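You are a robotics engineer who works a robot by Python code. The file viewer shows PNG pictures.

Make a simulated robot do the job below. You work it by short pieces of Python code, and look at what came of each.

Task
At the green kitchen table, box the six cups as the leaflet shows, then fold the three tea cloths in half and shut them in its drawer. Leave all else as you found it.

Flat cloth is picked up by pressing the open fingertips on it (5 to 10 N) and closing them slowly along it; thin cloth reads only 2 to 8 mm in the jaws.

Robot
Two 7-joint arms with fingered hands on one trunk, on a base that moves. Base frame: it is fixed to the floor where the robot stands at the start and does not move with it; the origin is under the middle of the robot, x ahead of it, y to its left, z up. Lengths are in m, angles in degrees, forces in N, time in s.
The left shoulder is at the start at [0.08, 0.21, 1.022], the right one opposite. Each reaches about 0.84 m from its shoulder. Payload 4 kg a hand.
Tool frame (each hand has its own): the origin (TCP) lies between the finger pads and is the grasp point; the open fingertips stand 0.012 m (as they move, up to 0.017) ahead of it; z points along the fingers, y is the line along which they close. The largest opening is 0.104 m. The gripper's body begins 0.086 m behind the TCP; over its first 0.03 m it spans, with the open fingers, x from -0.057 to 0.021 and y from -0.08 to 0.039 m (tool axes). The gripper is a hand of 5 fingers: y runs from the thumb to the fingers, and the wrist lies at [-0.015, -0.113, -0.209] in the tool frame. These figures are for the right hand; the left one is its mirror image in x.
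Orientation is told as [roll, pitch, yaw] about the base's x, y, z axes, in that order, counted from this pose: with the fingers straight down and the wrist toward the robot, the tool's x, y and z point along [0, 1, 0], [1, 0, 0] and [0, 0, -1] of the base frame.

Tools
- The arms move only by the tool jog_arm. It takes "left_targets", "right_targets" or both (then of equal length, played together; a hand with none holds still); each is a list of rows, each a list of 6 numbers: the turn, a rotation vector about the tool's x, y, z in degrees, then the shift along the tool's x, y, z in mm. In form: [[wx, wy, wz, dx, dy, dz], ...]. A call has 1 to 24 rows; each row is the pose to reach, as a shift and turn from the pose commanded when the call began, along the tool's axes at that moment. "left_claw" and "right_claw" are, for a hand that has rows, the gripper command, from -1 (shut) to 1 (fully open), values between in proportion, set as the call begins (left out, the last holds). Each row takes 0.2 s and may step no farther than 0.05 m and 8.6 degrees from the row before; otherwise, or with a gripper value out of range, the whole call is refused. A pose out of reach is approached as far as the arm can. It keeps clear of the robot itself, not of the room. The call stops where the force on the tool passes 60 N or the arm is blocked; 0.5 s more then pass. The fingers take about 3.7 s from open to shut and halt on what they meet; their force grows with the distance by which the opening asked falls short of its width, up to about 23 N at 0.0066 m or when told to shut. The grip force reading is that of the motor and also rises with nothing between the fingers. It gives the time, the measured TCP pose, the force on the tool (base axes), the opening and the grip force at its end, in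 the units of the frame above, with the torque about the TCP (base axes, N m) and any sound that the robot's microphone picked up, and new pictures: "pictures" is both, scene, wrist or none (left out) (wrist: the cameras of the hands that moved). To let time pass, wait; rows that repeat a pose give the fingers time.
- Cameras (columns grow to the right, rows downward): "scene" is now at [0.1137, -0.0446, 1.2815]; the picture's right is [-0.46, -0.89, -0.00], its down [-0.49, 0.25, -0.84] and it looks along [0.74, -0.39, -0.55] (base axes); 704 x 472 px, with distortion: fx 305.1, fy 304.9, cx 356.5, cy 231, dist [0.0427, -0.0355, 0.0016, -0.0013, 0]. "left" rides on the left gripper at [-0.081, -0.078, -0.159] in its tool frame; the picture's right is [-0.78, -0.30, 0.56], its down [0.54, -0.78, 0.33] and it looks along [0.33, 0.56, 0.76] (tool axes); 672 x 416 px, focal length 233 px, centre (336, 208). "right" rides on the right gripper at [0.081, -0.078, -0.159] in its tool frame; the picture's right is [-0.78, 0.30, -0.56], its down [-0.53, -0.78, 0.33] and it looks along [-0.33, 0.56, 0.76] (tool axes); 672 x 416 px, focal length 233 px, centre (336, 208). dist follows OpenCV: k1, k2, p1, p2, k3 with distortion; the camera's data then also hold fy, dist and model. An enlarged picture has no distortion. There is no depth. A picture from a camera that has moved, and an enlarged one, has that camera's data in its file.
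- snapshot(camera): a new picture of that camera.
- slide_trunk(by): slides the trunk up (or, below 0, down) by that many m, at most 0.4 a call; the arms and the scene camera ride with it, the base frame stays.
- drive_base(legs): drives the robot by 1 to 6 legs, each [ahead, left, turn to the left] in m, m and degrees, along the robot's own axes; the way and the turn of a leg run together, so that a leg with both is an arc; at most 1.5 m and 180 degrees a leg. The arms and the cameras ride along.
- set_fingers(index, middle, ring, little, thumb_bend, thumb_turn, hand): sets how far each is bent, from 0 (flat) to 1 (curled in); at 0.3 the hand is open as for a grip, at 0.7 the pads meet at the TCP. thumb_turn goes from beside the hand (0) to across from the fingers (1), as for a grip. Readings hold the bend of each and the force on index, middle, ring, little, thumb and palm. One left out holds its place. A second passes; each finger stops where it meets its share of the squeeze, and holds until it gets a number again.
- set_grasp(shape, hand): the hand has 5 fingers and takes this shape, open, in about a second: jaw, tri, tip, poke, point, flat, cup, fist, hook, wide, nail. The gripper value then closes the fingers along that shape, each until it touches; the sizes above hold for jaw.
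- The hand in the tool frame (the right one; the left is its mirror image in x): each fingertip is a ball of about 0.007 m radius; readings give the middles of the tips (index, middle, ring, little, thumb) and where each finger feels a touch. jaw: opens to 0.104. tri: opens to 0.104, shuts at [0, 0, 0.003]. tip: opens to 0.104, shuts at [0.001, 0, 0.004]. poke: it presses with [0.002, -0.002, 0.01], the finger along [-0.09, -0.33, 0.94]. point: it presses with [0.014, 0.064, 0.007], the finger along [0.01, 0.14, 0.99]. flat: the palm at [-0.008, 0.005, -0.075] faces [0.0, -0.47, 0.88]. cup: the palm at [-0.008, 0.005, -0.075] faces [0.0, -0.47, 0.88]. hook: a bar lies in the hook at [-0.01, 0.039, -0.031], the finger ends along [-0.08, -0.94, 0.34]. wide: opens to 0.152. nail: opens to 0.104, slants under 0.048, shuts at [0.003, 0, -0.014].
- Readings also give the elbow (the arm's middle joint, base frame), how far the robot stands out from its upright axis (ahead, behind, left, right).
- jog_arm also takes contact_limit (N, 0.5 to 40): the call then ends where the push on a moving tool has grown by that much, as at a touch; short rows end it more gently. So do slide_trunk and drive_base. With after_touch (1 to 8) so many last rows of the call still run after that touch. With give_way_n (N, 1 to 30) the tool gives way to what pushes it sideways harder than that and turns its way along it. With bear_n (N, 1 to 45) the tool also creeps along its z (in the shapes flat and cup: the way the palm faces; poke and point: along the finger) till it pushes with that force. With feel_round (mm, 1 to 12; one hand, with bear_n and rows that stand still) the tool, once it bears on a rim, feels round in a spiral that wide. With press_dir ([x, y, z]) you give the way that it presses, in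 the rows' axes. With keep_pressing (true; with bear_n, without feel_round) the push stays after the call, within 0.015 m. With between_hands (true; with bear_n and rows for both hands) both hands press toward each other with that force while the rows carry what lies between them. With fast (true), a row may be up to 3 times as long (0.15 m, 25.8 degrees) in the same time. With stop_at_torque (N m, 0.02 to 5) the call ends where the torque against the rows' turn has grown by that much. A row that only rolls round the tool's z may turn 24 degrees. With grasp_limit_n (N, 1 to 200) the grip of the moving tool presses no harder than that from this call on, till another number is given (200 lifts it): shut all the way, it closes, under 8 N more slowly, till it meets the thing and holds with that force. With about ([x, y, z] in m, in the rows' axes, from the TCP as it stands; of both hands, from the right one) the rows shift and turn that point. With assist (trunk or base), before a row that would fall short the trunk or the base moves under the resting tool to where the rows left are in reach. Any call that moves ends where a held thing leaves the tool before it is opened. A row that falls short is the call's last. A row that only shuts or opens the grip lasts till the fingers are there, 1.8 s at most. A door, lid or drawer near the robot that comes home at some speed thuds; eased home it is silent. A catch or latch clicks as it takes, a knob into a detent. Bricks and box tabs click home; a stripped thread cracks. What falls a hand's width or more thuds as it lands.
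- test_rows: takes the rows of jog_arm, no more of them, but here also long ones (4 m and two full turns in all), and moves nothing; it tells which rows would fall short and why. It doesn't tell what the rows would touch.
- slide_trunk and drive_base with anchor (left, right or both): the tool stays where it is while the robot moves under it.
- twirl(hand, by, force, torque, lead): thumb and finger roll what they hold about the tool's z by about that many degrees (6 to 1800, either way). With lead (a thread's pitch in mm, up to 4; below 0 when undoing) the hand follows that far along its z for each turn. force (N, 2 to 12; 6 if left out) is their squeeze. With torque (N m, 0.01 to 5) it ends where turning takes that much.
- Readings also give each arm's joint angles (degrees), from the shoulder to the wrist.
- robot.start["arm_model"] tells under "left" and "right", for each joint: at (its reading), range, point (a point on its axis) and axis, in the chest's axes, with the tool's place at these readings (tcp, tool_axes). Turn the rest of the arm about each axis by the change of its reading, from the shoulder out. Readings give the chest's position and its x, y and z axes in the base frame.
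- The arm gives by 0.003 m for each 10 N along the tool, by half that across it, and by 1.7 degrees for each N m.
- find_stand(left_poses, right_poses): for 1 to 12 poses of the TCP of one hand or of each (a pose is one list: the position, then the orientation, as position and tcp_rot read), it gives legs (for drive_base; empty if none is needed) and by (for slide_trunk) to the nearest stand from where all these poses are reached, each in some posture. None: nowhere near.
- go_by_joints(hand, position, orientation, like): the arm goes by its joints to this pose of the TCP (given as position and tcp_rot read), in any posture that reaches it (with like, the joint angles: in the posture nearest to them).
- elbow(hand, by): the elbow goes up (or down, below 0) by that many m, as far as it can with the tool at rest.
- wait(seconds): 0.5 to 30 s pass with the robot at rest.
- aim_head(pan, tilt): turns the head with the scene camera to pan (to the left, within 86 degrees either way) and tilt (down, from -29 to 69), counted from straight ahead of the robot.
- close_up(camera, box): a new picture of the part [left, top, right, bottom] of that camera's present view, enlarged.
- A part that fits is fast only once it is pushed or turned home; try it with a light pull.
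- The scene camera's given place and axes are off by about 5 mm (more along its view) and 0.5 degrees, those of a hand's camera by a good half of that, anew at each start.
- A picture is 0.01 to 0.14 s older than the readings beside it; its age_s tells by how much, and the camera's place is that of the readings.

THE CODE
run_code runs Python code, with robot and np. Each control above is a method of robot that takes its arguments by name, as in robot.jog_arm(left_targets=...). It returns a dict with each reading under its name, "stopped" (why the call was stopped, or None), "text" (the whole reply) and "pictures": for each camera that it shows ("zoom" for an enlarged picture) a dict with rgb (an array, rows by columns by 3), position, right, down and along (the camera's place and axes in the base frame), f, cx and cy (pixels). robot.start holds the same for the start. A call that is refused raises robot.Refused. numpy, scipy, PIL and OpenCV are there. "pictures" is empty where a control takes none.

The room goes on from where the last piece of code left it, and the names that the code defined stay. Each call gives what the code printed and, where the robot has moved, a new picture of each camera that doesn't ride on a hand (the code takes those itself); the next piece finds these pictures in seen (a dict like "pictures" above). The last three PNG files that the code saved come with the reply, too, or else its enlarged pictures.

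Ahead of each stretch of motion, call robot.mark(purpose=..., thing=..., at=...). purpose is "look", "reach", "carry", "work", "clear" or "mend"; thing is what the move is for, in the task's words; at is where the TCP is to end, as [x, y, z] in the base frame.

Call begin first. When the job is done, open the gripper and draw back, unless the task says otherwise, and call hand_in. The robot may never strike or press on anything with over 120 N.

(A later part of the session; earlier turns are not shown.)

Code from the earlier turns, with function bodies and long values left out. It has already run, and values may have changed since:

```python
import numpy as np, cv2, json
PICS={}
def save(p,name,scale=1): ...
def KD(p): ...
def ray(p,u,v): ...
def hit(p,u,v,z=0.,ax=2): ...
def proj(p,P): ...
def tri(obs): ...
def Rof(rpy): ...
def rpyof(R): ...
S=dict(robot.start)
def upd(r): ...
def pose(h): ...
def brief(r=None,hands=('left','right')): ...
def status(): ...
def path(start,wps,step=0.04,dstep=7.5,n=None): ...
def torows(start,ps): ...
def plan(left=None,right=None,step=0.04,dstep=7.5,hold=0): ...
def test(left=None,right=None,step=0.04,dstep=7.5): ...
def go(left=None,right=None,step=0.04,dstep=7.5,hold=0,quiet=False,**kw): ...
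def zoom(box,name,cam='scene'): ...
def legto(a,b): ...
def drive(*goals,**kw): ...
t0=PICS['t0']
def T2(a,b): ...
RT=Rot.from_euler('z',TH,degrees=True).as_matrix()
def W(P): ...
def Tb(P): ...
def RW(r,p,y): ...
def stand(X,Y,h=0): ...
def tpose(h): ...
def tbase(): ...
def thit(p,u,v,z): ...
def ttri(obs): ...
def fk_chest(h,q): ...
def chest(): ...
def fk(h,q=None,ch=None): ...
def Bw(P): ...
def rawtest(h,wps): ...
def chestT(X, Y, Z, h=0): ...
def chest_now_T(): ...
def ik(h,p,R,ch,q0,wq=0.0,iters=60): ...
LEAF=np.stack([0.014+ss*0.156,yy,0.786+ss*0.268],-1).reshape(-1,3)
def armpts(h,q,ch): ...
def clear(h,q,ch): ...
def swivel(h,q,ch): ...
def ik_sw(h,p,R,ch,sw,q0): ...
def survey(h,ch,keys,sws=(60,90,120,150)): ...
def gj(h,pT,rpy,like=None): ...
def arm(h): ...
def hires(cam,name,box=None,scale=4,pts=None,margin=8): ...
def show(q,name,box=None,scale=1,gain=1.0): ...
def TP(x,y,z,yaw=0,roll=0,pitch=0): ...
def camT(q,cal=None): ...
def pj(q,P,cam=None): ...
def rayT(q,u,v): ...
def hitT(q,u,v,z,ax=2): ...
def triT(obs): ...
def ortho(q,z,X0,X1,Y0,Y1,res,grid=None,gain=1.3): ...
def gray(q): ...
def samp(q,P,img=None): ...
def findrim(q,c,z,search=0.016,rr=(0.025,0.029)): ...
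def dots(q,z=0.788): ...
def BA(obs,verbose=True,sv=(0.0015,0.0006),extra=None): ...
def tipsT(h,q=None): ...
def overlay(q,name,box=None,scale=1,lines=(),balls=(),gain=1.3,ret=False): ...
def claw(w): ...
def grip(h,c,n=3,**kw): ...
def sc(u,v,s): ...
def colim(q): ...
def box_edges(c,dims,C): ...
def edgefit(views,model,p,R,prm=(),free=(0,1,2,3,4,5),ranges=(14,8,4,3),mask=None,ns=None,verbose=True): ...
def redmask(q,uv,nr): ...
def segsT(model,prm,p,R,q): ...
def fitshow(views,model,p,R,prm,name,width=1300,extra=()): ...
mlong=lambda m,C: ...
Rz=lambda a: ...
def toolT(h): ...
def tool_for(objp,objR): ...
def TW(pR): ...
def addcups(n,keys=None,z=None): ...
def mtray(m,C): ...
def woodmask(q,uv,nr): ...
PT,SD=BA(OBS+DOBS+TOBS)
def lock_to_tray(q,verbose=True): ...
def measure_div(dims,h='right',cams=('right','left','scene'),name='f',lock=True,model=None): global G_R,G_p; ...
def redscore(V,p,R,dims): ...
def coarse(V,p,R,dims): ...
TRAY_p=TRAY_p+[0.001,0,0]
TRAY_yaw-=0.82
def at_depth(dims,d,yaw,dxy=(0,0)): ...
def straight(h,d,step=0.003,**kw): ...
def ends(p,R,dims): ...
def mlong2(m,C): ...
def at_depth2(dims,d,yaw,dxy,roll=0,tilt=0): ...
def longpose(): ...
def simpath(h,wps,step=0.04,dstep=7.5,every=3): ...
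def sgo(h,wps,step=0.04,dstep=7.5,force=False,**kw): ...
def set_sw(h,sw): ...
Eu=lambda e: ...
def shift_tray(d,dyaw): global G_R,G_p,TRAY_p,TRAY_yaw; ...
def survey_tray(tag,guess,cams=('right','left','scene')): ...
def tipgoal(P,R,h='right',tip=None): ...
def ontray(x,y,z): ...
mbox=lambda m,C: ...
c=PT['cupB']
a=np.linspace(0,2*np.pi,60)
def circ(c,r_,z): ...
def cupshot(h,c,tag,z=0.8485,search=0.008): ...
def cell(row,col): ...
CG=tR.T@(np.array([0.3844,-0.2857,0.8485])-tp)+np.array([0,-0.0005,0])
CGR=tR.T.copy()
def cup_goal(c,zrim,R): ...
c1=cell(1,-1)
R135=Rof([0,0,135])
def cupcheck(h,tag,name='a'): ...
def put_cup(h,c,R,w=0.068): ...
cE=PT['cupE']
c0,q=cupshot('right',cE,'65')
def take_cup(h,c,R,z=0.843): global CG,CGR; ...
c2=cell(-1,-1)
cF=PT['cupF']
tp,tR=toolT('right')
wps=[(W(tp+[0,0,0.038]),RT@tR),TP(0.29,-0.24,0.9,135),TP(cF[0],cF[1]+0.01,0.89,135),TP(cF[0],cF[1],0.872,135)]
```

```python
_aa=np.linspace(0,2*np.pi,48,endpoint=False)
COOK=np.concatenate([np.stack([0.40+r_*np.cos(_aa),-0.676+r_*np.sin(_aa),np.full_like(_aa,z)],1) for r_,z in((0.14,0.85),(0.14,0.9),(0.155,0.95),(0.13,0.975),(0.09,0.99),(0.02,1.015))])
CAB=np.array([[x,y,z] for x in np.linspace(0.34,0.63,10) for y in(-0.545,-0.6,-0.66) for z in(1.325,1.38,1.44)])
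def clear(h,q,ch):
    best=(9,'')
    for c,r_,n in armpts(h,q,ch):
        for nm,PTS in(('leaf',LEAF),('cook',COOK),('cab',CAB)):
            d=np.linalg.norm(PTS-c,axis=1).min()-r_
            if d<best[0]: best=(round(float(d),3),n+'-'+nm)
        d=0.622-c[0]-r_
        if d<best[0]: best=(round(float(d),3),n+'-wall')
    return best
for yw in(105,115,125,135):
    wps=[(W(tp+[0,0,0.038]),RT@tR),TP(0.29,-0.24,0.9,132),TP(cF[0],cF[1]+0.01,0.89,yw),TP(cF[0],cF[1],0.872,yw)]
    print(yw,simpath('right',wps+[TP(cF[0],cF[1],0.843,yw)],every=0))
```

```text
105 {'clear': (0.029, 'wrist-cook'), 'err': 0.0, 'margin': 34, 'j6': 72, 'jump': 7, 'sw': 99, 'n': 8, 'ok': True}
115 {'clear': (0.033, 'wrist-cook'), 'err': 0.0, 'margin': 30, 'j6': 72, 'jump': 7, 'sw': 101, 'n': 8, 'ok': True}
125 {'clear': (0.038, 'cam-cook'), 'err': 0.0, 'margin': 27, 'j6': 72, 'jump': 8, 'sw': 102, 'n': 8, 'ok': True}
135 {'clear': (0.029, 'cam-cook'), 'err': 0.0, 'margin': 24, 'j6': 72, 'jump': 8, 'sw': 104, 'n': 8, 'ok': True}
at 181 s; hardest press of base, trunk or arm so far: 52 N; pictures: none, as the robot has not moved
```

```python
yw=122; RF=Rof([0,0,yw])
r=sgo('right',[(W(tp+[0,0,0.038]),RT@tR),TP(0.29,-0.24,0.9,132),TP(cF[0],cF[1]+0.01,0.89,yw),TP(cF[0],cF[1],0.872,yw)],step=0.035,right_claw=claw(0.072))
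c0,q=cupshot('right',cF,'67')
take_cup('right',c0,RF)
c3=cell(1,0); tp,tR=toolT('right')
robot.mark(purpose="carry",thing="third cup",at=list(W([c3[0],c3[1],0.851])))
r=sgo('right',[(W(tp+[0,0,0.03]),RT@tR),cup_goal((0.33,-0.36),0.92,RF),cup_goal((0.34,-0.27),0.945,Rof([0,0,128])),cup_goal(c3+[0,-0.015,0],0.942,R135),cup_goal(c3,0.925,R135),cup_goal(c3,0.897,R135)],step=0.032)
c0=cupcheck('right','68')
```

```text
{'clear': (0.059, 'hand-cook'), 'err': 0.0, 'margin': 28, 'j6': 72, 'jump': 7, 'sw': 102, 'n': 8, 'ok': True}
right p [0.9284, 0.1829, 0.873] rot [0.0, 0.2, -54.7] F [-0.1, -0.2, -1.0] w 0.0713 gf 0.0 ff [0.1, 0.0, 0.0, 0.0, 0.0, 0.1]
  > right joints allow a turn about the tool's z of: [90.0, -60.0]
  > hardest press of base, trunk or arm so far: 52 N
  > stops so far: 1
right T [ 0.3242 -0.4038  0.873 ] [  0.    0.2 121.7] q [  60.3   74.1 -110.9   55.2  118.1  -86.9 -131.6] sw 101 elbow [ 0.12 -0.5   1.21] (0.062, 'hand-cook')
right cup at [ 0.325  -0.4032  0.8485] d [-0.1 -0.1  0. ] sc 0.47 ri 0.0242 e 0.00007
{'clear': (0.036, 'wrist-cook'), 'err': 0.0, 'margin': 28, 'j6': 86, 'jump': 2, 'sw': 102, 'n': 3, 'ok': True}
right p [0.9274, 0.1815, 0.8428] rot [0.2, 0.2, -54.2] F [0.8, 0.4, -0.1] w 0.0713 gf 0.1 ff [0.0, 0.1, 0.0, 0.0, 0.1, 0.0]
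  > right joints allow a turn about the tool's z of: [90.0, -60.0]
  > hardest press of base, trunk or arm so far: 52 N
  > stops so far: 1
right T [ 0.3252 -0.4025  0.8428] [  0.2   0.2 122.2] q [  57.9   70.1 -110.9   50.   116.1  -86.  -134.3] sw 100 elbow [ 0.13 -0.49  1.19] (0.04, 'wrist-cook')
right p [0.9273, 0.1814, 0.8427] rot [0.2, 0.2, -54.2] F [0.6, 0.2, 0.2] w 0.0461 gf 12.0 ff [6.5, 5.8, 0.0, 0.0, 12.4, 0.1]
  > left_mean force: [0.11, -1.13, -0.12]
  > right_mean force: [0.7, 0.36, 0.09]
  > right_touch: [[0.0082, 0.025, 0.0033], [-0.0061, 0.0268, 0.0037], -, -, [0.0004, -0.0274, 0.0026]]
  > right joints allow a turn about the tool's z of: [90.0, -60.0]
  > hardest press of base, trunk or arm so far: 52 N
  > stops so far: 1
[[0.0092, 0.0302, 0.0046], [-0.009, 0.0293, 0.0046], [-0.0247, -0.0059, -0.0629], [-0.0378, -0.0068, -0.0676], [0.0002, -0.0315, 0.0027]]
{'clear': (0.062, 'cam-cook'), 'err': 0.0, 'margin': 27, 'j6': 75, 'jump': 6, 'sw': 93, 'n': 12, 'ok': True}
right p [0.9207, -0.1026, 0.8924] rot [-0.3, -0.4, -41.9] F [-0.4, 0.7, -1.0] w 0.0461 gf 12.2 ff [6.4, 5.5, 0.1, 0.0, 12.1, 0.1]
  > right_touch: [[0.0088, 0.0249, 0.0042], [-0.006, 0.0261, 0.004], -, -, [0.0007, -0.028, 0.0035]]
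  > right joints allow a turn about the tool's z of: [60.0, -90.0]
  > hardest press of base, trunk or arm so far: 52 N
  > stops so far: 1
right T [ 0.3496 -0.1193  0.8924] [ -0.3  -0.4 134.5] q [  28.2   72.8 -106.    66.   118.8  -74.5 -105.4] sw 94 elbow [ 0.24 -0.39  1.21] (0.115, 'upper-leaf')
rim at [ 0.3496 -0.121   0.8982] d [-0.8 -0.8  0. ] sc 0.34 ri 0.0242 e 0.00006
at 191 s; hardest press of base, trunk or arm so far: 52 N; pictures: scene, a.png
```

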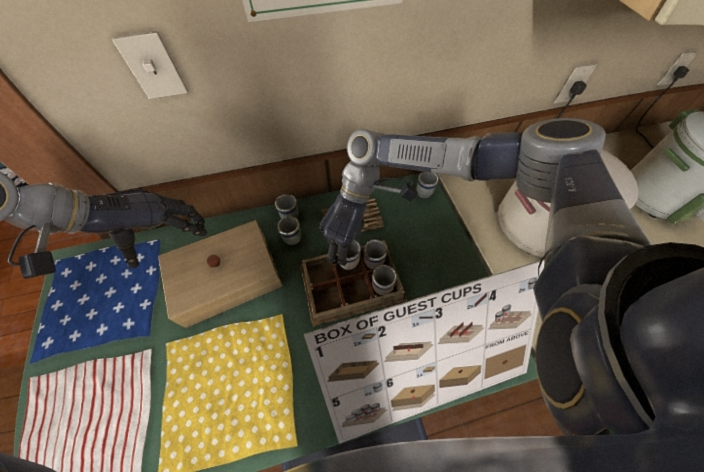

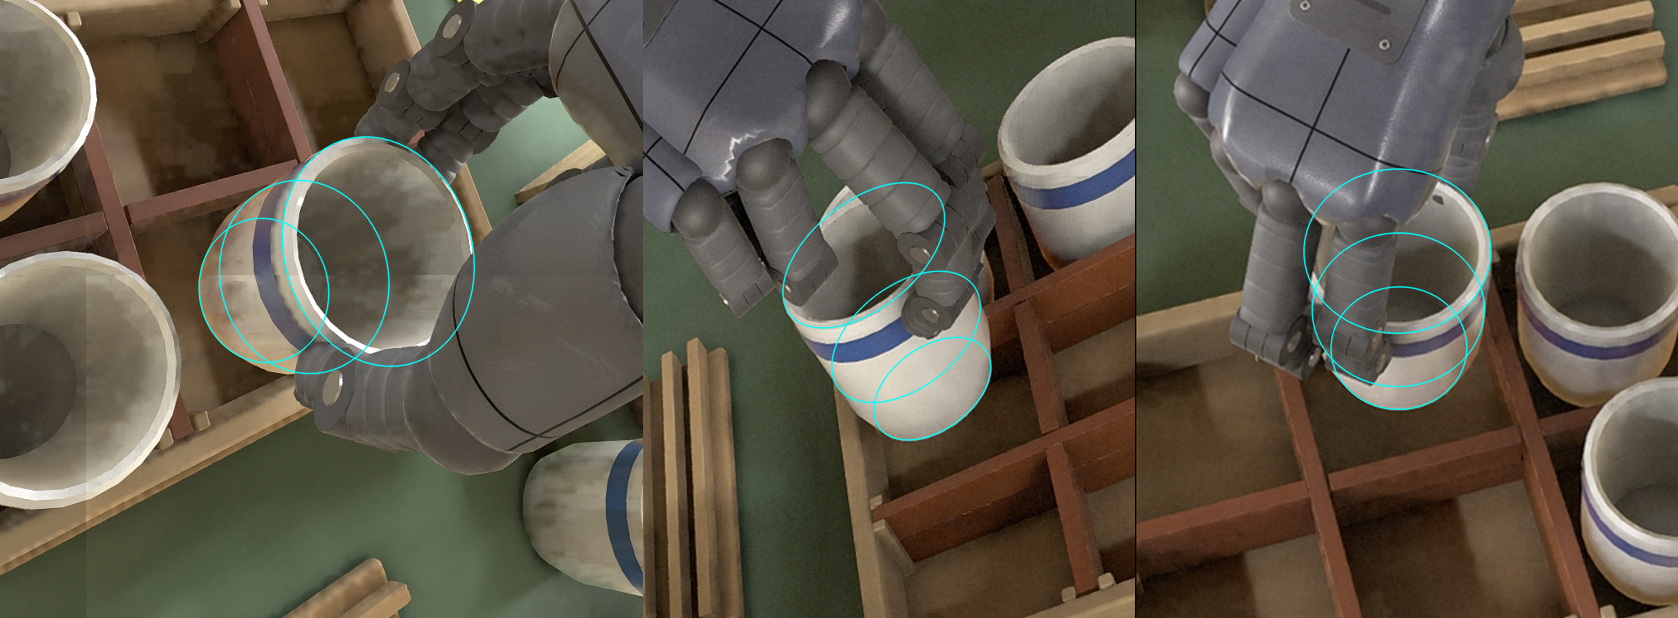

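```python
def upd_CG(h,c0):
    global CG
    tp,tR=toolT(h); CG=tR.T@(c0-tp)
upd_CG('right',c0)
r=sgo('right',[cup_goal(c3,0.887,R135)],step=0.01)
put_cup('right',c3,R135)
cC=PT['cupC']; tp,tR=toolT('right')
for yw,ro in((90,0),(90,-10),(80,-10),(70,-10),(100,-15),(90,-15),(60,0)):
    wps=[(W(tp+[0,0,0.038]),RT@tR),TP(0.39,-0.2,0.9,125),TP(cC[0]-0.01,cC[1]+0.02,0.895,yw,ro),TP(cC[0],cC[1],0.872,yw,ro)]
    s=simpath('right',wps+[TP(cC[0],cC[1],0.843,yw,ro)],every=0); R_=Rof([ro,0,yw]); print(yw,ro,s,'wrist',(np.array([cC[0],cC[1],0.843])+R_@np.array([-0.015,-0.113,-0.209])).round(3),'hand maxX',max((cC+R_@np.array([x,y,z]))[0] for x in(-0.058,0.024) for y in(-0.06,0.06) for z in(-0.12,-0.04)).round(3))
```

```text
{'clear': (0.111, 'upper-leaf'), 'err': 0.0, 'margin': 40, 'j6': 74, 'jump': 1, 'sw': 94, 'n': 2, 'ok': True}
right p [0.921, -0.105, 0.8808] rot [0.1, 0.2, -41.4] F [0.1, 0.3, -0.5] w 0.0461 gf 12.1 ff [6.4, 5.5, 0.0, 0.1, 12.1, 0.0]
  > right_touch: [[0.0091, 0.0244, 0.0042], [-0.0057, 0.0254, 0.0046], -, -, [0.0009, -0.0286, 0.0024]]
  > right joints allow a turn about the tool's z of: [60.0, -90.0]
  > hardest press of base, trunk or arm so far: 52 N
  > stops so far: 1
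right T [ 0.3494 -0.1169  0.8808] [  0.1   0.2 135. ] q [  26.9   71.6 -106.4   64.5  117.8  -74.  -106. ] sw 94 elbow [ 0.24 -0.39  1.2 ] (0.111, 'upper-leaf')
{'clear': (0.094, 'upper-leaf'), 'err': 0.0, 'margin': 40, 'j6': 73, 'jump': 1, 'sw': 94, 'n': 4, 'ok': True}
right p [0.9217, -0.104, 0.8503] rot [0.1, 0.2, -41.4] F [-0.1, -0.8, 2.0] w 0.0461 gf 11.6 ff [6.5, 5.5, 0.0, 0.1, 12.2, 0.1]
  > right_touch: [[0.0096, 0.0252, 0.0036], [-0.0058, 0.0259, 0.0049], -, -, [0.0015, -0.0273, 0.003]]
  > right joints allow a turn about the tool's z of: [60.0, -90.0]
  > hardest press of base, trunk or arm so far: 52 N
  > stops so far: 1
right T [ 0.3487 -0.1179  0.8503] [  0.1   0.2 135. ] q [  25.4   68.4 -107.8   60.2  117.3  -72.4 -109.3] sw 94 elbow [ 0.24 -0.38  1.19] (0.097, 'upper-leaf')
rim z 0.8561072714385246
right p [0.9213, -0.1037, 0.8494] rot [0.0, 0.2, -41.4] F [-0.2, -1.0, -0.4] w 0.0686 gf 0.1 ff [0.0, 0.0, 0.0, 0.1, 0.1, 0.0]
  > left_mean force: [-0.54, -0.13, -0.58]
  > right_mean force: [-0.22, -0.87, 0.39]
  > right joints allow a turn about the tool's z of: [60.0, -90.0]
  > hardest press of base, trunk or arm so far: 52 N
  > stops so far: 1
90 0 {'clear': (0.037, 'wrist-wall'), 'err': 0.1191, 'margin': 0, 'j6': 74, 'jump': 22, 'sw': 90, 'n': 11, 'ok': False} wrist [ 0.553 -0.52   1.052] hand maxX 0.596
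90 -10 {'clear': (0.052, 'hand-wall'), 'err': 0.0718, 'margin': 0, 'j6': 74, 'jump': 16, 'sw': 90, 'n': 11, 'ok': False} wrist [ 0.517 -0.52   1.051] hand maxX 0.588
80 -10 {'clear': (0.047, 'hand-wall'), 'err': 0.0398, 'margin': 0, 'j6': 72, 'jump': 23, 'sw': 91, 'n': 11, 'ok': False} wrist [ 0.498 -0.515  1.051] hand maxX 0.598
70 -10 {'clear': (0.039, 'wrist-cook'), 'err': 0.0035, 'margin': 0, 'j6': 62, 'jump': 18, 'sw': 91, 'n': 13, 'ok': False} wrist [ 0.479 -0.506  1.051] hand maxX 0.606
100 -15 {'clear': (0.049, 'cam-cook'), 'err': 0.0803, 'margin': 0, 'j6': 74, 'jump': 21, 'sw': 89, 'n': 11, 'ok': False} wrist [ 0.519 -0.525  1.049] hand maxX 0.594
90 -15 {'clear': (0.046, 'cam-cook'), 'err': 0.0481, 'margin': 0, 'j6': 74, 'jump': 20, 'sw': 89, 'n': 11, 'ok': False} wrist [ 0.499 -0.52   1.049] hand maxX 0.584
60 0 {'clear': (0.039, 'hand-wall'), 'err': 0.0334, 'margin': 0, 'j6': 67, 'jump': 20, 'sw': 93, 'n': 14, 'ok': False} wrist [ 0.495 -0.512  1.052] hand maxX 0.619
at 195 s; hardest press of base, trunk or arm so far: 52 N; pictures: scene
```

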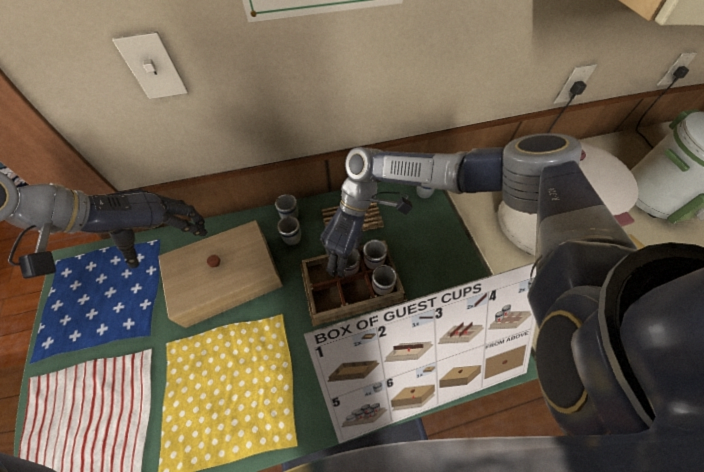

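```python
for yw,ro in((70,-18),(65,-15),(60,-15),(60,-20),(75,-22),(50,-15),(50,-20)):
    wps=[(W(tp+[0,0,0.038]),RT@tR),TP(0.39,-0.2,0.9,120),TP(cC[0]-0.01,cC[1]+0.02,0.895,yw,ro),TP(cC[0],cC[1],0.872,yw,ro)]
    s=simpath('right',wps+[TP(cC[0],cC[1],0.841,yw,ro)],every=0); R_=Rof([ro,0,yw]); print(yw,ro,s,'wrist',(np.array([cC[0],cC[1],0.843])+R_@np.array([-0.015,-0.113,-0.209])).round(3),'hand maxX',max((cC+R_@np.array(v))[0] for v in[(-0.058,0.04,-0.09),(-0.055,0.035,-0.04),(-0.018,0.064,-0.03),(-0.018,0.055,0.005),(-0.058,-0.06,-0.12)]).round(3))
```

```text
70 -18 {'clear': (0.032, 'wrist-cook'), 'err': 0.0, 'margin': 23, 'j6': 53, 'jump': 11, 'sw': 87, 'n': 12, 'ok': True} wrist [ 0.452 -0.496  1.046] hand maxX 0.588
65 -15 {'clear': (0.036, 'wrist-cook'), 'err': 0.0, 'margin': 23, 'j6': 51, 'jump': 11, 'sw': 88, 'n': 13, 'ok': True} wrist [ 0.455 -0.493  1.049] hand maxX 0.592
60 -15 {'clear': (0.04, 'wrist-cook'), 'err': 0.0, 'margin': 29, 'j6': 46, 'jump': 10, 'sw': 88, 'n': 14, 'ok': True} wrist [ 0.448 -0.485  1.049] hand maxX 0.593
60 -20 {'clear': (0.041, 'wrist-cook'), 'err': 0.0, 'margin': 36, 'j6': 40, 'jump': 9, 'sw': 87, 'n': 14, 'ok': True} wrist [ 0.432 -0.476  1.045] hand maxX 0.589
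75 -22 {'clear': (0.026, 'wrist-cook'), 'err': 0.0, 'margin': 23, 'j6': 53, 'jump': 11, 'sw': 85, 'n': 12, 'ok': False} wrist [ 0.447 -0.499  1.042] hand maxX 0.582
50 -15 {'clear': (0.05, 'wrist-cook'), 'err': 0.0, 'margin': 38, 'j6': 37, 'jump': 8, 'sw': 91, 'n': 15, 'ok': True} wrist [ 0.435 -0.468  1.049] hand maxX 0.594
50 -20 {'clear': (0.055, 'wrist-cook'), 'err': 0.0, 'margin': 39, 'j6': 31, 'jump': 8, 'sw': 91, 'n': 15, 'ok': True} wrist [ 0.422 -0.457  1.045] hand maxX 0.59
at 195 s; hardest press of base, trunk or arm so far: 52 N; pictures: none, as the robot has not moved
```

```python
yw,ro=58,-15; RC=Rof([ro,0,yw])
robot.mark(purpose="reach",thing="fourth cup",at=list(W([cC[0],cC[1],0.841])))
wps=[(W(tp+[0,0,0.038]),RT@tR),TP(0.39,-0.2,0.9,120),TP(cC[0]-0.01,cC[1]+0.02,0.895,yw,ro),TP(cC[0],cC[1],0.874,yw,ro)]
test(right=wps+[TP(cC[0],cC[1],0.841,yw,ro)])
r=sgo('right',wps,right_claw=claw(0.072))
c0,q=cupshot('right',cC,'69'); show(q,'a',gain=1.3)
```

```text
every row is in reach
{'clear': (0.057, 'hand-wall'), 'err': 0.0, 'margin': 38, 'j6': 44, 'jump': 11, 'sw': 91, 'n': 13, 'ok': True}
right p [0.7136, 0.1725, 0.8729] rot [-14.6, 0.1, -118.1] F [-0.7, -0.6, -0.6] w 0.072 gf 0.1 ff [0.1, 0.0, 0.0, 0.1, 0.0, 0.0]
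  > right joints allow a turn about the tool's z of: [30.0, -30.0]
  > hardest press of base, trunk or arm so far: 52 N
  > stops so far: 1
right T [ 0.5392 -0.4068  0.8729] [-14.6   0.1  58.3] q [ 49.5  69.2 -98.8  39.8 122.3 -46.7 -92.5] sw 91 elbow [ 0.16 -0.47  1.19] (0.057, 'hand-wall')
right cup at [ 0.5375 -0.406   0.8485] d [-0.8  1.   0. ] sc 0.46 ri 0.0243 e 0.00010
at 199 s; hardest press of base, trunk or arm so far: 52 N; pictures: scene, a.png
```

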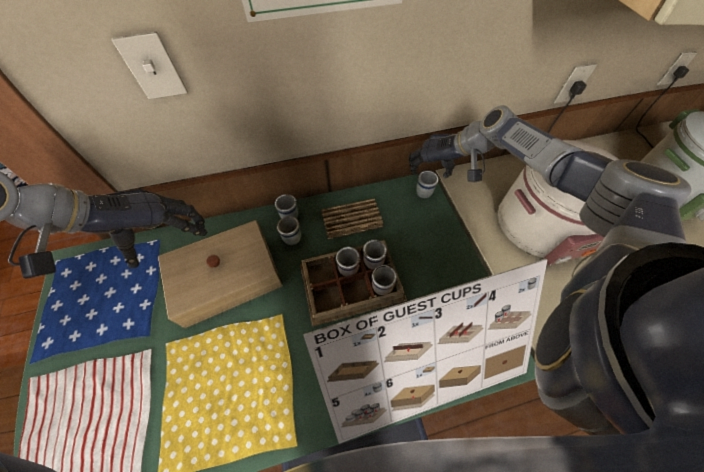

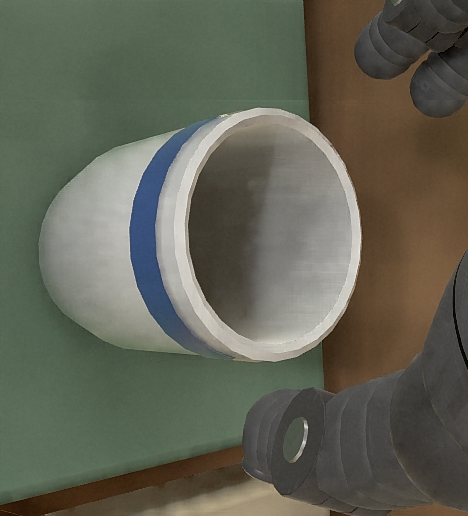

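```python
def take_cup(h,c,R,z=0.843):
    global CG,CGR
    off=R@np.array([0,0,0.0035]); off[2]=0
    r=sgo(h,[TW((np.array([c[0],c[1],z])-off,R))],step=0.012)
    if np.linalg.norm(S[h+'_contact_force'])>4: raise RuntimeError('touch')
    r=grip(h,-1,3,grasp_limit_n=12); print(S[h+'_fingertips'])
    if not 0.038<S[h+'_gripper_width']<0.06: raise RuntimeError('bad grip')
    tp,tR=toolT(h); CG=tR.T@(np.array([c[0],c[1],0.8485])-tp); CG[1]=-0.0012; CGR=tR.T.copy()
take_cup('right',c0,RC,0.841)
c4=cell(-1,0); tp,tR=toolT('right'); R4=Rof([ro,0,135])
robot.mark(purpose="carry",thing="fourth cup",at=list(W([c4[0],c4[1],0.849])))
wps=[(W(tp+[-0.003,0,0.03]),RT@tR),cup_goal((0.50,-0.37),0.915,Rof([ro,0,66])),cup_goal((0.38,-0.23),0.95,Rof([ro,0,108])),cup_goal(c4+[0.008,-0.012,0],0.945,Rof([ro,0,133])),cup_goal(c4,0.925,R4),cup_goal(c4,0.897,R4)]
print(simpath('right',wps+[cup_goal(c4,0.855,R4)],0.035,every=2))
```

```text
{'clear': (0.042, 'wrist-cook'), 'err': 0.0, 'margin': 32, 'j6': 46, 'jump': 2, 'sw': 89, 'n': 3, 'ok': True}
right p [0.716, 0.1709, 0.841] rot [-15.0, -0.1, -118.6] F [0.5, 0.1, 0.1] w 0.072 gf 0.0 ff [0.0, 0.0, 0.0, 0.0, 0.1, 0.0]
  > right joints allow a turn about the tool's z of: [30.0, -20.0]
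  > hardest press of base, trunk or arm so far: 52 N
  > stops so far: 1
right T [ 0.5369 -0.405   0.841 ] [-15.   -0.1  57.8] q [ 47.8  65.  -96.7  35.5 121.7 -45.2 -96.6] sw 88 elbow [ 0.16 -0.46  1.17] (0.045, 'wrist-cook')
right p [0.7161, 0.1711, 0.841] rot [-15.0, -0.1, -118.6] F [0.1, 0.0, 0.2] w 0.0466 gf 12.9 ff [5.4, 6.1, 0.0, 0.0, 11.6, 0.0]
  > left_mean force: [-0.02, 0.77, -1.02]
  > right_mean force: [0.22, 0.07, 0.2]
  > right_touch: [[0.0081, 0.0245, 0.003], [-0.0069, 0.0254, 0.0029], -, -, [0.001, -0.0274, 0.0022]]
  > right joints allow a turn about the tool's z of: [30.0, -20.0]
  > hardest press of base, trunk or arm so far: 52 N
  > stops so far: 1
[[0.0089, 0.0292, 0.003], [-0.0087, 0.03, 0.0041], [-0.0249, -0.0071, -0.062], [-0.0359, -0.0078, -0.068], [-0.0007, -0.0327, 0.0027]]
1 [ 0.512 -0.382  0.894] [-15.  -0.  63.] [  56.   71. -101.   53.  119.  -46.  -89.] e0.000 sw91 (0.082, 'hand-wall')
3 [ 0.471 -0.336  0.916] [-15.   0.  76.] [  60.   73. -102.   66.  118.  -50.  -91.] e0.000 sw91 (0.098, 'fore-leaf')
5 [ 0.429 -0.287  0.928] [-15.   0.  91.] [  61.   74. -103.   75.  117.  -55.  -97.] e0.000 sw91 (0.099, 'fore-leaf')
7 [ 0.386 -0.238  0.94 ] [-15.  -0. 105.] [  60.   76. -104.   83.  117.  -60. -101.] e0.000 sw91 (0.095, 'cam-leaf')
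9 [ 0.339 -0.188  0.94 ] [-15.   0. 119.] [  58.   75. -106.   90.  115.  -61. -103.] e0.000 sw91 (0.077, 'cam-leaf')
11 [ 0.292 -0.138  0.938] [-15.   0. 131.] [  52.   75. -108.   97.  113.  -61. -103.] e0.000 sw90 (0.061, 'cam-leaf')
13 [ 0.278 -0.12   0.882] [-15.   0. 135.] [  48.   68. -113.   92.  109.  -57. -108.] e0.000 sw89 (0.06, 'cam-leaf')
14 [ 0.278 -0.12   0.847] [-15.   0. 135.] [  48.   64. -115.   87.  107.  -56. -112.] e0.000 sw89 (0.048, 'fore-leaf')
{'clear': (0.048, 'fore-leaf'), 'err': 0.0, 'margin': 32, 'j6': 46, 'jump': 10, 'sw': 89, 'n': 15, 'ok': True}
at 202 s; hardest press of base, trunk or arm so far: 52 N; pictures: scene
```

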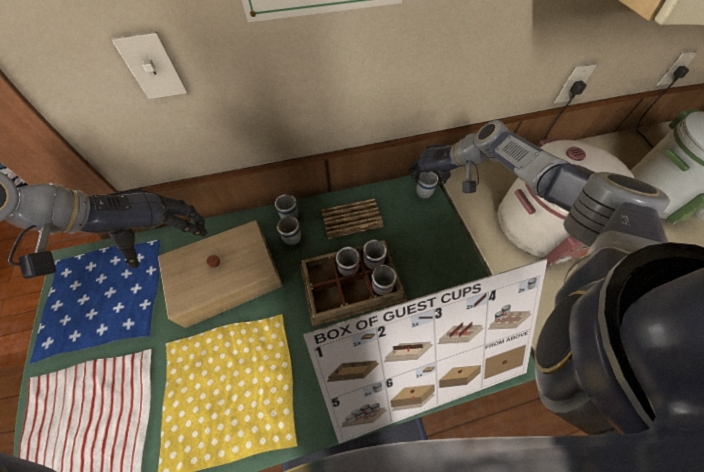

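```python
r=sgo('right',wps,step=0.035)
c0=cupcheck('right','70')
```

```text
{'clear': (0.054, 'cam-leaf'), 'err': 0.0, 'margin': 34, 'j6': 46, 'jump': 10, 'sw': 89, 'n': 14, 'ok': True}
right p [0.9928, -0.0991, 0.8881] rot [-14.9, 0.2, -41.7] F [-1.2, -0.5, -0.7] w 0.0466 gf 12.0 ff [5.5, 6.0, 0.1, 0.0, 11.5, 0.1]
  > right_touch: [[0.0077, 0.0243, 0.0035], [-0.0067, 0.0261, 0.0032], -, -, [0.0014, -0.0282, 0.0014]]
  > right joints allow a turn about the tool's z of: [50.0, -180.0]
  > hardest press of base, trunk or arm so far: 52 N
  > stops so far: 1
right T [ 0.2774 -0.1184  0.8881] [-14.9   0.2 134.7] q [  47.9   69.9 -113.8   93.1  109.2  -56.3 -106.5] sw 91 elbow [ 0.17 -0.46  1.2 ] (0.055, 'cam-leaf')
rim at [ 0.2775 -0.1187  0.8956] d [-1.4 -0.3  0. ] sc 0.27 ri 0.0243 e 0.00012
at 205 s; hardest press of base, trunk or arm so far: 52 N; pictures: scene, a.png
```

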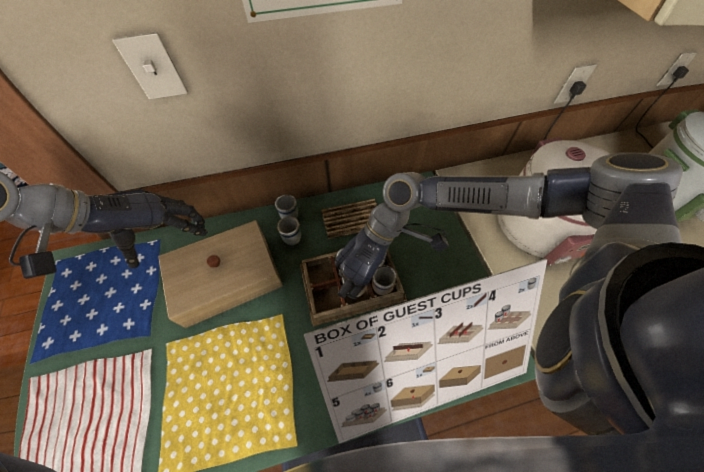

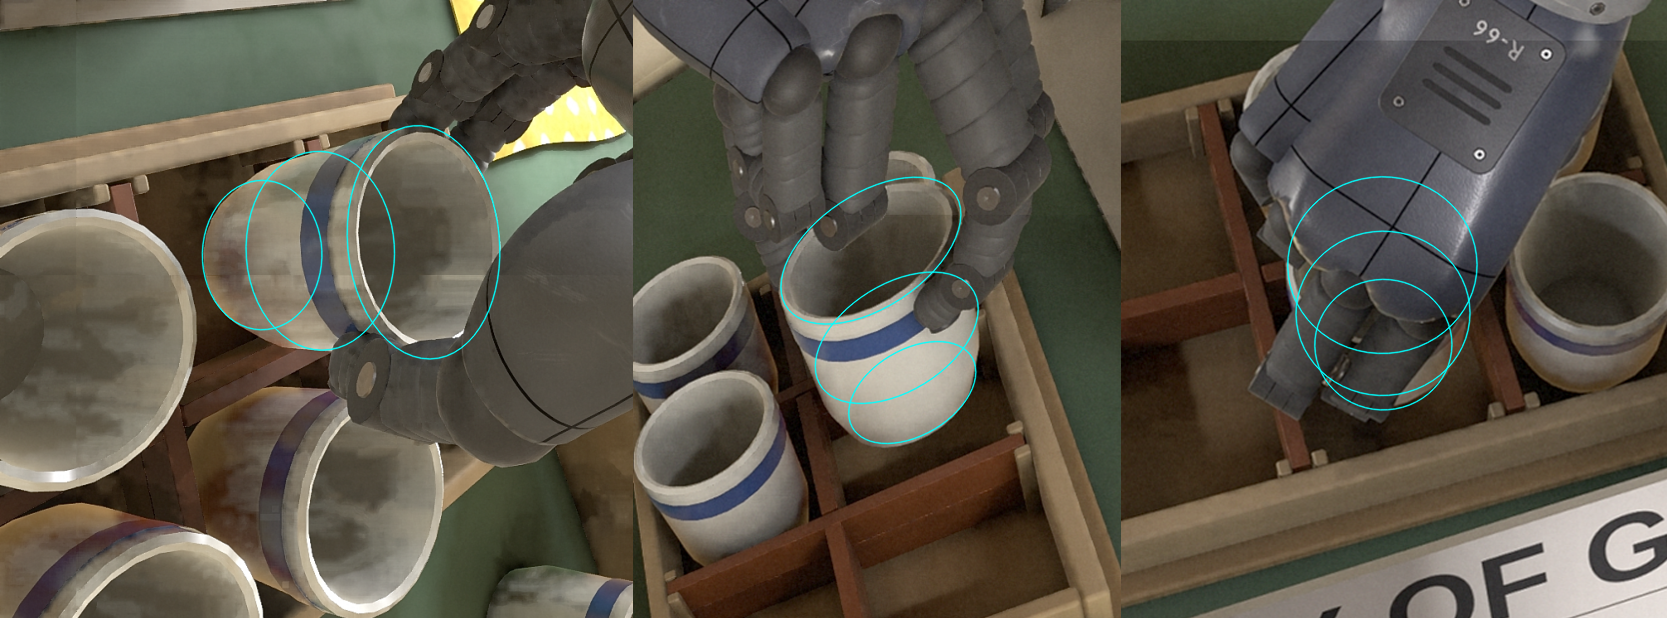

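```python
upd_CG('right',c0)
r=sgo('right',[cup_goal(c4,0.887,R4)],step=0.01)
put_cup('right',c4,R4,0.064)
tp,tR=toolT('right'); cB=PT['cupB']; cA=PT['cupA']
rw=[(W(tp+[0,0,0.04]),RT@tR),TP(0.31,-0.2,0.93,125,-8),TP(0.36,-0.36,0.99,105,0)]
print(simpath('right',rw,every=0)); arm('left')
lw=[TP(0.45,0.07,0.95,-85),TP(cB[0],cB[1],0.90,-90),TP(cB[0],cB[1],0.875,-90)]
print(simpath('left',lw+[TP(cB[0],cB[1],0.843,-90),TP(cB[0],cB[1],0.9,-90),TP(0.349,-0.049,0.92,-155),TP(0.349,-0.049,0.85,-155),TP(0.349,-0.049,0.92,-155),TP(cA[0],cA[1],0.88,-85,20),TP(cA[0],cA[1],0.84,-85,20),TP(0.279,-0.049,0.92,-142,20),TP(0.279,-0.049,0.85,-142,20)],every=4))
```

```text
{'clear': (0.062, 'cam-leaf'), 'err': 0.0, 'margin': 33, 'j6': 57, 'jump': 0, 'sw': 91, 'n': 1, 'ok': True}
right p [0.9909, -0.098, 0.8798] rot [-14.9, 0.2, -41.2] F [-0.6, -0.5, -1.0] w 0.0466 gf 12.3 ff [5.4, 6.0, 0.0, 0.0, 11.5, 0.0]
  > right_touch: [[0.0082, 0.0252, 0.0039], [-0.0073, 0.0264, 0.0029], -, -, [0.0009, -0.0281, 0.002]]
  > right joints allow a turn about the tool's z of: [60.0, -180.0]
  > hardest press of base, trunk or arm so far: 52 N
  > stops so far: 1
right T [ 0.2792 -0.1196  0.8798] [-14.9   0.2 135.2] q [  47.6   68.8 -114.    91.4  109.1  -56.7 -108.2] sw 91 elbow [ 0.17 -0.46  1.19] (0.061, 'cam-leaf')
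{'clear': (0.051, 'fore-leaf'), 'err': 0.0, 'margin': 31, 'j6': 55, 'jump': 1, 'sw': 90, 'n': 5, 'ok': True}
right p [0.9907, -0.099, 0.8485] rot [-15.3, -0.1, -41.3] F [0.2, -1.5, 2.4] w 0.0466 gf 12.2 ff [5.6, 6.5, 0.0, 0.0, 11.3, 0.0]
  > right_touch: [[0.0086, 0.025, 0.0036], [-0.0068, 0.0265, 0.0032], -, -, [0.0012, -0.0281, 0.002]]
  > right joints allow a turn about the tool's z of: [60.0, -180.0]
  > hardest press of base, trunk or arm so far: 52 N
  > stops so far: 1
right T [ 0.2795 -0.1186  0.8485] [-15.3  -0.1 135.1] q [  47.2   64.7 -115.7   86.8  108.1  -55.4 -112.2] sw 90 elbow [ 0.17 -0.46  1.17] (0.051, 'fore-leaf')
rim z 0.8559993618859072
right p [0.9909, -0.0986, 0.8476] rot [-15.3, -0.1, -41.2] F [0.5, -0.2, 0.2] w 0.0631 gf 0.1 ff [0.0, 0.1, 0.1, 0.0, 0.1, 0.0]
  > left_mean force: [0.64, 0.61, -0.28]
  > right_mean force: [0.49, -0.58, 0.99]
  > right joints allow a turn about the tool's z of: [60.0, -180.0]
  > hardest press of base, trunk or arm so far: 52 N
  > stops so far: 1
{'clear': (0.06, 'cam-leaf'), 'err': 0.0, 'margin': 31, 'j6': 57, 'jump': 6, 'sw': 100, 'n': 8, 'ok': True}
left T [0.3693 0.2013 1.0307] [ -0.1   0.1 -70. ] q [ 67.   60.1 -72.2  96.   88.2 -83.6 -47.3] sw 56 elbow [0.08 0.42 1.14] (0.202, 'hand-wall')
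3 [0.443 0.082 0.957] [ -0.   0. -84.] [ 38.  60. -74.  72.  87. -73. -59.] e0.000 sw59 (0.119, 'wrist-wall')
7 [0.484 0.006 0.845] [  0.   0. -90.] [ 13.  57. -70.  37.  92. -64. -80.] e0.000 sw60 (0.065, 'wrist-wall')
11 [ 0.445 -0.01   0.906] [   0.    0. -109.] [ 14.  61. -72.  47.  94. -77. -84.] e0.000 sw62 (0.069, 'wrist-wall')
15 [ 0.384 -0.035  0.915] [   0.    0. -138.] [   8.   63.  -74.   49.   96.  -90. -101.] e0.000 sw64 (0.086, 'wrist-wall')
19 [ 0.349 -0.049  0.851] [   0.    0. -155.] [  -1.   59.  -78.   40.   95.  -90. -117.] e0.000 sw68 (0.106, 'wrist-wall')
23 [ 0.397 -0.037  0.911] [   4.    2. -139.] [   8.   63.  -75.   50.   94.  -87. -104.] e0.000 sw64 (0.088, 'wrist-wall')
27 [ 0.482 -0.017  0.895] [  13.    3. -110.] [ 15.  60. -72.  49.  89. -67. -92.] e0.000 sw61 (0.076, 'wrist-wall')
31 [0.558 0.002 0.862] [ 20.   0. -85.] [ 14.  56. -69.  42.  84. -46. -81.] e0.000 sw58 (0.037, 'hand-wall')
35 [ 0.433 -0.021  0.876] [  20.    0. -111.] [ 27.  49. -77.  68.  83. -60. -91.] e0.000 sw55 (0.145, 'wrist-wall')
39 [ 0.287 -0.047  0.918] [  20.    0. -140.] [ 34.  48. -86.  90.  85. -75. -97.] e0.000 sw55 (0.09, 'hand-leaf')
41 [ 0.279 -0.049  0.85 ] [  20.    0. -142.] [  34.   42.  -90.   82.   82.  -70. -107.] e0.000 sw54 (0.111, 'hand-leaf')
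{'clear': (0.037, 'hand-wall'), 'err': 0.0, 'margin': 20, 'j6': 46, 'jump': 10, 'sw': 54, 'n': 42, 'ok': True}
at 209 s; hardest press of base, trunk or arm so far: 52 N; pictures: scene
```

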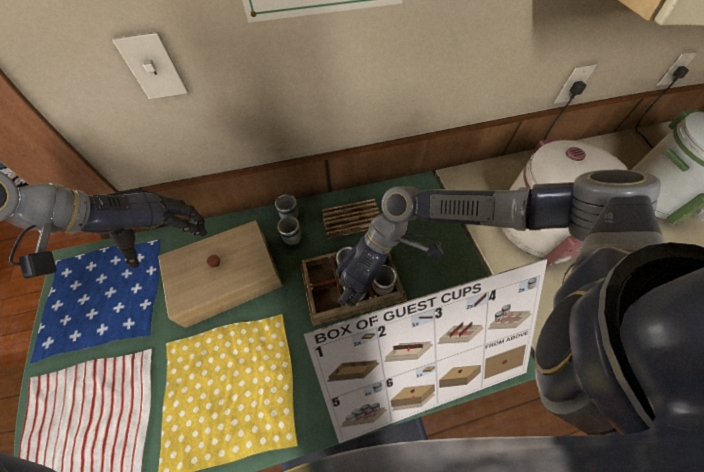

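```python
robot.mark(purpose="reach",thing="fifth cup",at=list(W([cB[0],cB[1],0.843])))
r=upd(robot.set_grasp(shape='tri',hand='left'))
def go2(lw,rw,step=0.04,dstep=7.5,**kw):
    for h,w in(('left',lw),('right',rw)):
        s=simpath(h,w,step,dstep,0); print(h,s)
        if not s['ok']: raise RuntimeError('path not safe')
    r=go(left=lw,right=rw,step=step,dstep=dstep,**kw); arm('left'); arm('right')
    if r.get('stopped') and 'as much as was asked' not in r['stopped']: raise RuntimeError('stopped')
    return r
r=go2(lw,rw,step=0.03,left_claw=claw(0.072))
c0,q=cupshot('left',cB,'71'); show(q,'a',gain=1.3); print(S['left_fingertips'])
```

```text
left {'clear': (0.065, 'wrist-wall'), 'err': 0.0, 'margin': 34, 'j6': 66, 'jump': 8, 'sw': 60, 'n': 10, 'ok': True}
right {'clear': (0.06, 'cam-leaf'), 'err': 0.0, 'margin': 31, 'j6': 57, 'jump': 5, 'sw': 99, 'n': 11, 'ok': True}
left p [0.7947, -0.2351, 0.8746] rot [0.0, 0.1, 93.5] F [-0.6, 1.2, -0.4] w 0.072 gf 0.1 ff [0.0, 0.0, 0.0, 0.1, 0.0, 0.0]
right p [0.8961, 0.1379, 0.9895] rot [0.2, -0.3, -71.6] F [1.1, -0.5, -0.6] w 0.0629 gf 0.0 ff [0.1, 0.0, 0.0, 0.0, 0.0, 0.0]
  > left joints allow a turn about the tool's z of: [30.0, -180.0]
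  > right joints allow a turn about the tool's z of: [70.0, -90.0]
  > hardest press of base, trunk or arm so far: 52 N
  > stops so far: 1
left T [0.4835 0.0051 0.8746] [  0.    0.1 -90.1] q [ 15.5  57.9 -69.9  43.6  90.3 -66.  -75.3] sw 59 elbow [0.24 0.26 1.13] (0.067, 'wrist-wall')
right T [ 0.3592 -0.3609  0.9895] [  0.2  -0.3 104.8] q [  63.2   85.5 -103.8   69.   127.7  -83.7 -105.7] sw 99 elbow [ 0.11 -0.52  1.27] (0.078, 'fore-cab')
left cup at [0.4839 0.0068 0.8485] d [0.1 0.4 0. ] sc 0.45 ri 0.0243 e 0.00006
[[-0.0091, 0.043, 0.0034], [0.0093, 0.0445, 0.0038], [0.0249, -0.0069, -0.0551], [0.0367, -0.0077, -0.0609], [0.0004, -0.0441, 0.0028]]
at 213 s; hardest press of base, trunk or arm so far: 52 N; pictures: scene, a.png
```

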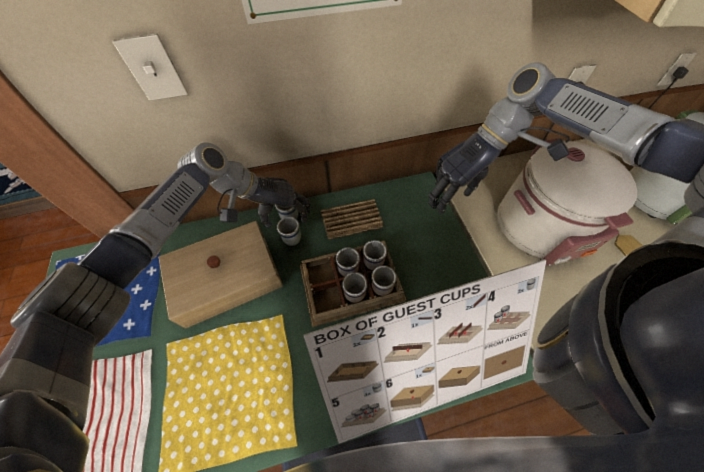

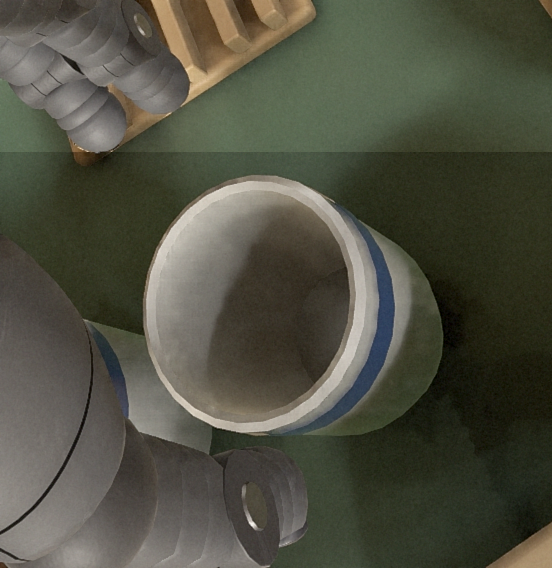

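```python
import inspect
status()
print(c0, cB, cA, TRAY_p, TRAY_yaw)
```

```text
t 213.0 base [1.3568, -0.1643, -176.6] out [0.63, 0.27, 0.37, 0.54] chest [1.3535, -0.1644, 1.2939] trunk [-0.666, 0.174] head [-14.9, 57.9]
[0.4839 0.0068 0.8485] [0.4837 0.0063 0.8485] [0.5582 0.0017 0.8485] [ 0.3143 -0.1194  0.8211] 0.3500000000000001
at 213 s; hardest press of base, trunk or arm so far: 52 N; pictures: none, as the robot has not moved
```

```python
R0=Rof([0,0,-90])
take_cup('left',c0,R0)
tp,tR=toolT('left'); c=cell(1,1); R1=Rof([0,0,-155])
cc=tp+tR@CG
wps=[cup_goal(cc,0.90,R0),cup_goal((cc[0]-0.03,cc[1]-0.012),0.93,Rof([0,0,-105])),cup_goal((c[0]+0.02,c[1]+0.01),0.925,Rof([0,0,-148])),cup_goal(c,0.897,R1)]
print(simpath('left',wps,0.03,7.5,2))
```

```text
{'clear': (0.014, 'wrist-wall'), 'err': 0.0965, 'margin': 0, 'j6': 66, 'jump': 11, 'sw': 51, 'n': 13, 'ok': False}
Traceback (most recent call last):
  File "code101", line 2, in <module>
    take_cup('left',c0,R0)
    ~~~~~~~~^^^^^^^^^^^^^^
  File "code96", line 5, in take_cup
    r=sgo(h,[TW((np.array([c[0],c[1],z])-off,R))],step=0.012)
  File "code66", line 12, in sgo
    if not(s['ok'] or force): raise RuntimeError('path not safe')
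                              ^^^^^^^^^^^^^^^^^^^^^^^^^^^^^^^^^^^
RuntimeError: path not safe
at 213 s; hardest press of base, trunk or arm so far: 52 N; pictures: none, as the robot has not moved
```

```python
tp,tR=toolT('left'); print(tp,tR,rpyof(tR)); print(R0); print(Rof([0,0,-90]))
```

```text
[0.4835 0.0051 0.8746] [[-0.001  -1.      0.    ]
 [-1.      0.001   0.0017]
 [-0.0017 -0.     -1.    ]] [  0.     0.1  -90.06]
[[ 1.  0.  0.]
 [ 0. -1.  0.]
 [ 0.  0. -1.]]
[[ 0. -1.  0.]
 [-1. -0.  0.]
 [ 0.  0. -1.]]
at 213 s; hardest press of base, trunk or arm so far: 52 N; pictures: none, as the robot has not moved
```

```python
R0=np.array([[0,1,0],[1,0,0],[0,0,-1.]])
import types
used=set()
def names(co):
    s=set(co.co_names)
    for k in co.co_consts:
        if isinstance(k,types.CodeType): s|=names(k)
    return s
for k,v in list(globals().items()):
    if isinstance(v,types.FunctionType): used|={n for n in names(v.__code__) if n in globals() and not isinstance(globals()[n],(types.FunctionType,types.ModuleType))}
print(sorted(used))
print(tpose('left'), a[:3], len(a))
Ra=Rof([0,0,-90])
take_cup('left',c0,Ra)
tp,tR=toolT('left'); c=cell(1,1); Rb=Rof([0,0,-155])
cc=tp+tR@CG
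wps=[cup_goal(cc,0.90,Ra),cup_goal((cc[0]-0.03,cc[1]-0.012),0.93,Rof([0,0,-105])),cup_goal((c[0]+0.02,c[1]+0.01),0.928,Rof([0,0,-148])),cup_goal(c,0.897,Rb)]
print(simpath('left',wps,0.03,7.5,2))
```

```text
['AM', 'CAB', 'CAL', 'CG', 'CGR', 'COOK', 'CUPS', 'DLONG', 'DSH', 'G_R', 'G_p', 'HI', 'HR', 'LEAF', 'LO', 'MIR', 'NV', 'O', 'OBS', 'PICS', 'PT', 'R0', 'RT', 'Rb', 'Rot', 'S', 'SIZE', 'Slerp', 'TH', 'TRAY_p', 'TRAY_yaw', 'TRm', 'a', 'b', 'p1', 'robot', 't0', 'x']
(array([0.4835, 0.0051, 0.8746]), array([  0.  ,   0.1 , -90.06])) [0.     0.1065 0.213 ] 60
{'clear': (0.065, 'wrist-wall'), 'err': 0.0, 'margin': 35, 'j6': 64, 'jump': 2, 'sw': 59, 'n': 3, 'ok': True}
left p [0.7942, -0.2374, 0.8435] rot [0.0, 0.1, 93.5] F [-0.8, 0.5, -1.4] w 0.072 gf 0.0 ff [0.1, 0.0, 0.1, 0.1, 0.0, 0.0]
  > left joints allow a turn about the tool's z of: [20.0, -180.0]
  > hardest press of base, trunk or arm so far: 52 N
  > stops so far: 1
left T [0.4842 0.0073 0.8435] [  0.    0.1 -90.1] q [ 13.   56.  -68.4  37.6  90.7 -64.1 -80.5] sw 59 elbow [0.23 0.25 1.12] (0.066, 'wrist-wall')
left p [0.7942, -0.2374, 0.8434] rot [0.0, 0.1, 93.5] F [-0.8, 0.7, -1.4] w 0.0466 gf 12.0 ff [5.9, 5.6, 0.0, 0.1, 11.6, 0.0]
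  > left_mean force: [-0.75, 0.65, -1.33]
  > left_touch: [[-0.0084, 0.0251, 0.0029], [0.0057, 0.0261, 0.0032], -, -, [-0.0004, -0.027, 0.0032]]
  > right_mean force: [0.89, -0.34, -1.0]
  > left joints allow a turn about the tool's z of: [20.0, -180.0]
  > hardest press of base, trunk or arm so far: 52 N
  > stops so far: 1
[[-0.0093, 0.0303, 0.0036], [0.009, 0.0301, 0.0049], [0.0252, -0.0074, -0.0632], [0.0363, -0.0068, -0.068], [-0.0006, -0.0311, 0.0024]]
1 [0.481 0.006 0.898] [  0.   0. -92.] [ 16.  59. -69.  47.  90. -69. -74.] e0.000 sw59 (0.065, 'wrist-wall')
3 [ 0.451 -0.006  0.925] [   0.    0. -106.] [ 15.  62. -70.  50.  93. -78. -81.] e0.000 sw60 (0.067, 'wrist-wall')
5 [ 0.422 -0.018  0.924] [   0.    0. -121.] [ 12.  62. -71.  49.  94. -84. -91.] e0.000 sw61 (0.071, 'wrist-wall')
7 [ 0.393 -0.03   0.923] [   0.    0. -136.] [  9.  63. -73.  49.  95. -90. -99.] e0.000 sw63 (0.08, 'wrist-wall')
9 [ 0.363 -0.042  0.916] [   0.    0. -150.] [   5.   63.  -75.   49.   95.  -94. -107.] e0.000 sw65 (0.095, 'wrist-wall')
10 [ 0.348 -0.05   0.892] [   0.    0. -155.] [   2.   61.  -76.   48.   94.  -94. -112.] e0.000 sw65 (0.107, 'wrist-wall')
{'clear': (0.065, 'wrist-wall'), 'err': 0.0, 'margin': 21, 'j6': 66, 'jump': 5, 'sw': 65, 'n': 11, 'ok': True}
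at 217 s; hardest press of base, trunk or arm so far: 52 N; pictures: scene
```

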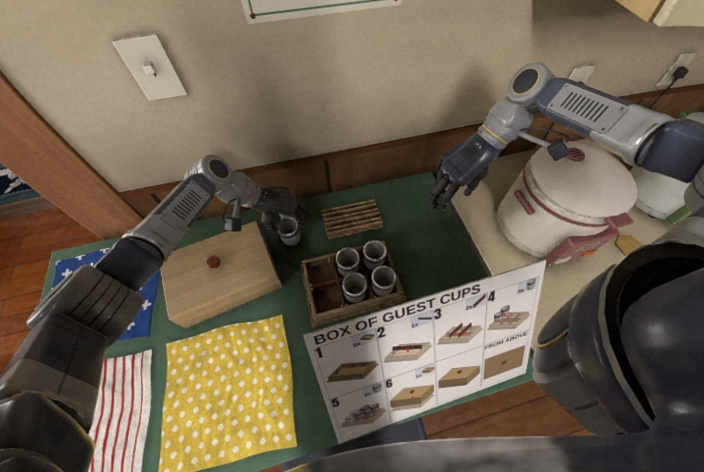

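```python
robot.mark(purpose="carry",thing="fifth cup",at=list(W([c[0],c[1],0.85])))
sgo('left',wps,0.03,7.5)
c0=cupcheck('left','c5'); print('target',c)
```

```text
{'clear': (0.065, 'wrist-wall'), 'err': 0.0, 'margin': 21, 'j6': 66, 'jump': 5, 'sw': 65, 'n': 11, 'ok': True}
left p [0.9266, -0.1715, 0.8921] rot [0.0, -0.1, 28.7] F [-0.9, -0.3, -0.9] w 0.0466 gf 12.1 ff [5.9, 5.5, 0.0, 0.0, 11.7, 0.1]
  > left_touch: [[-0.0076, 0.0245, 0.0036], [0.0053, 0.0262, 0.0046], -, -, [-0.0009, -0.027, 0.0038]]
  > left joints allow a turn about the tool's z of: [70.0, -210.0]
  > hardest press of base, trunk or arm so far: 52 N
  > stops so far: 1
left T [ 0.348  -0.0502  0.8921] [   0.    -0.1 -154.9] q [   2.8   61.4  -77.5   48.8   95.2  -93.2 -111.4] sw 67 elbow [0.26 0.21 1.14] (0.108, 'wrist-wall')
rim at [ 0.3477 -0.0487  0.8972] d [-1.3  0.7  0. ] sc 0.37 ri 0.0246 e 0.00036
target [ 0.3489 -0.0492  0.8211]
at 219 s; hardest press of base, trunk or arm so far: 52 N; pictures: scene, a.png
```

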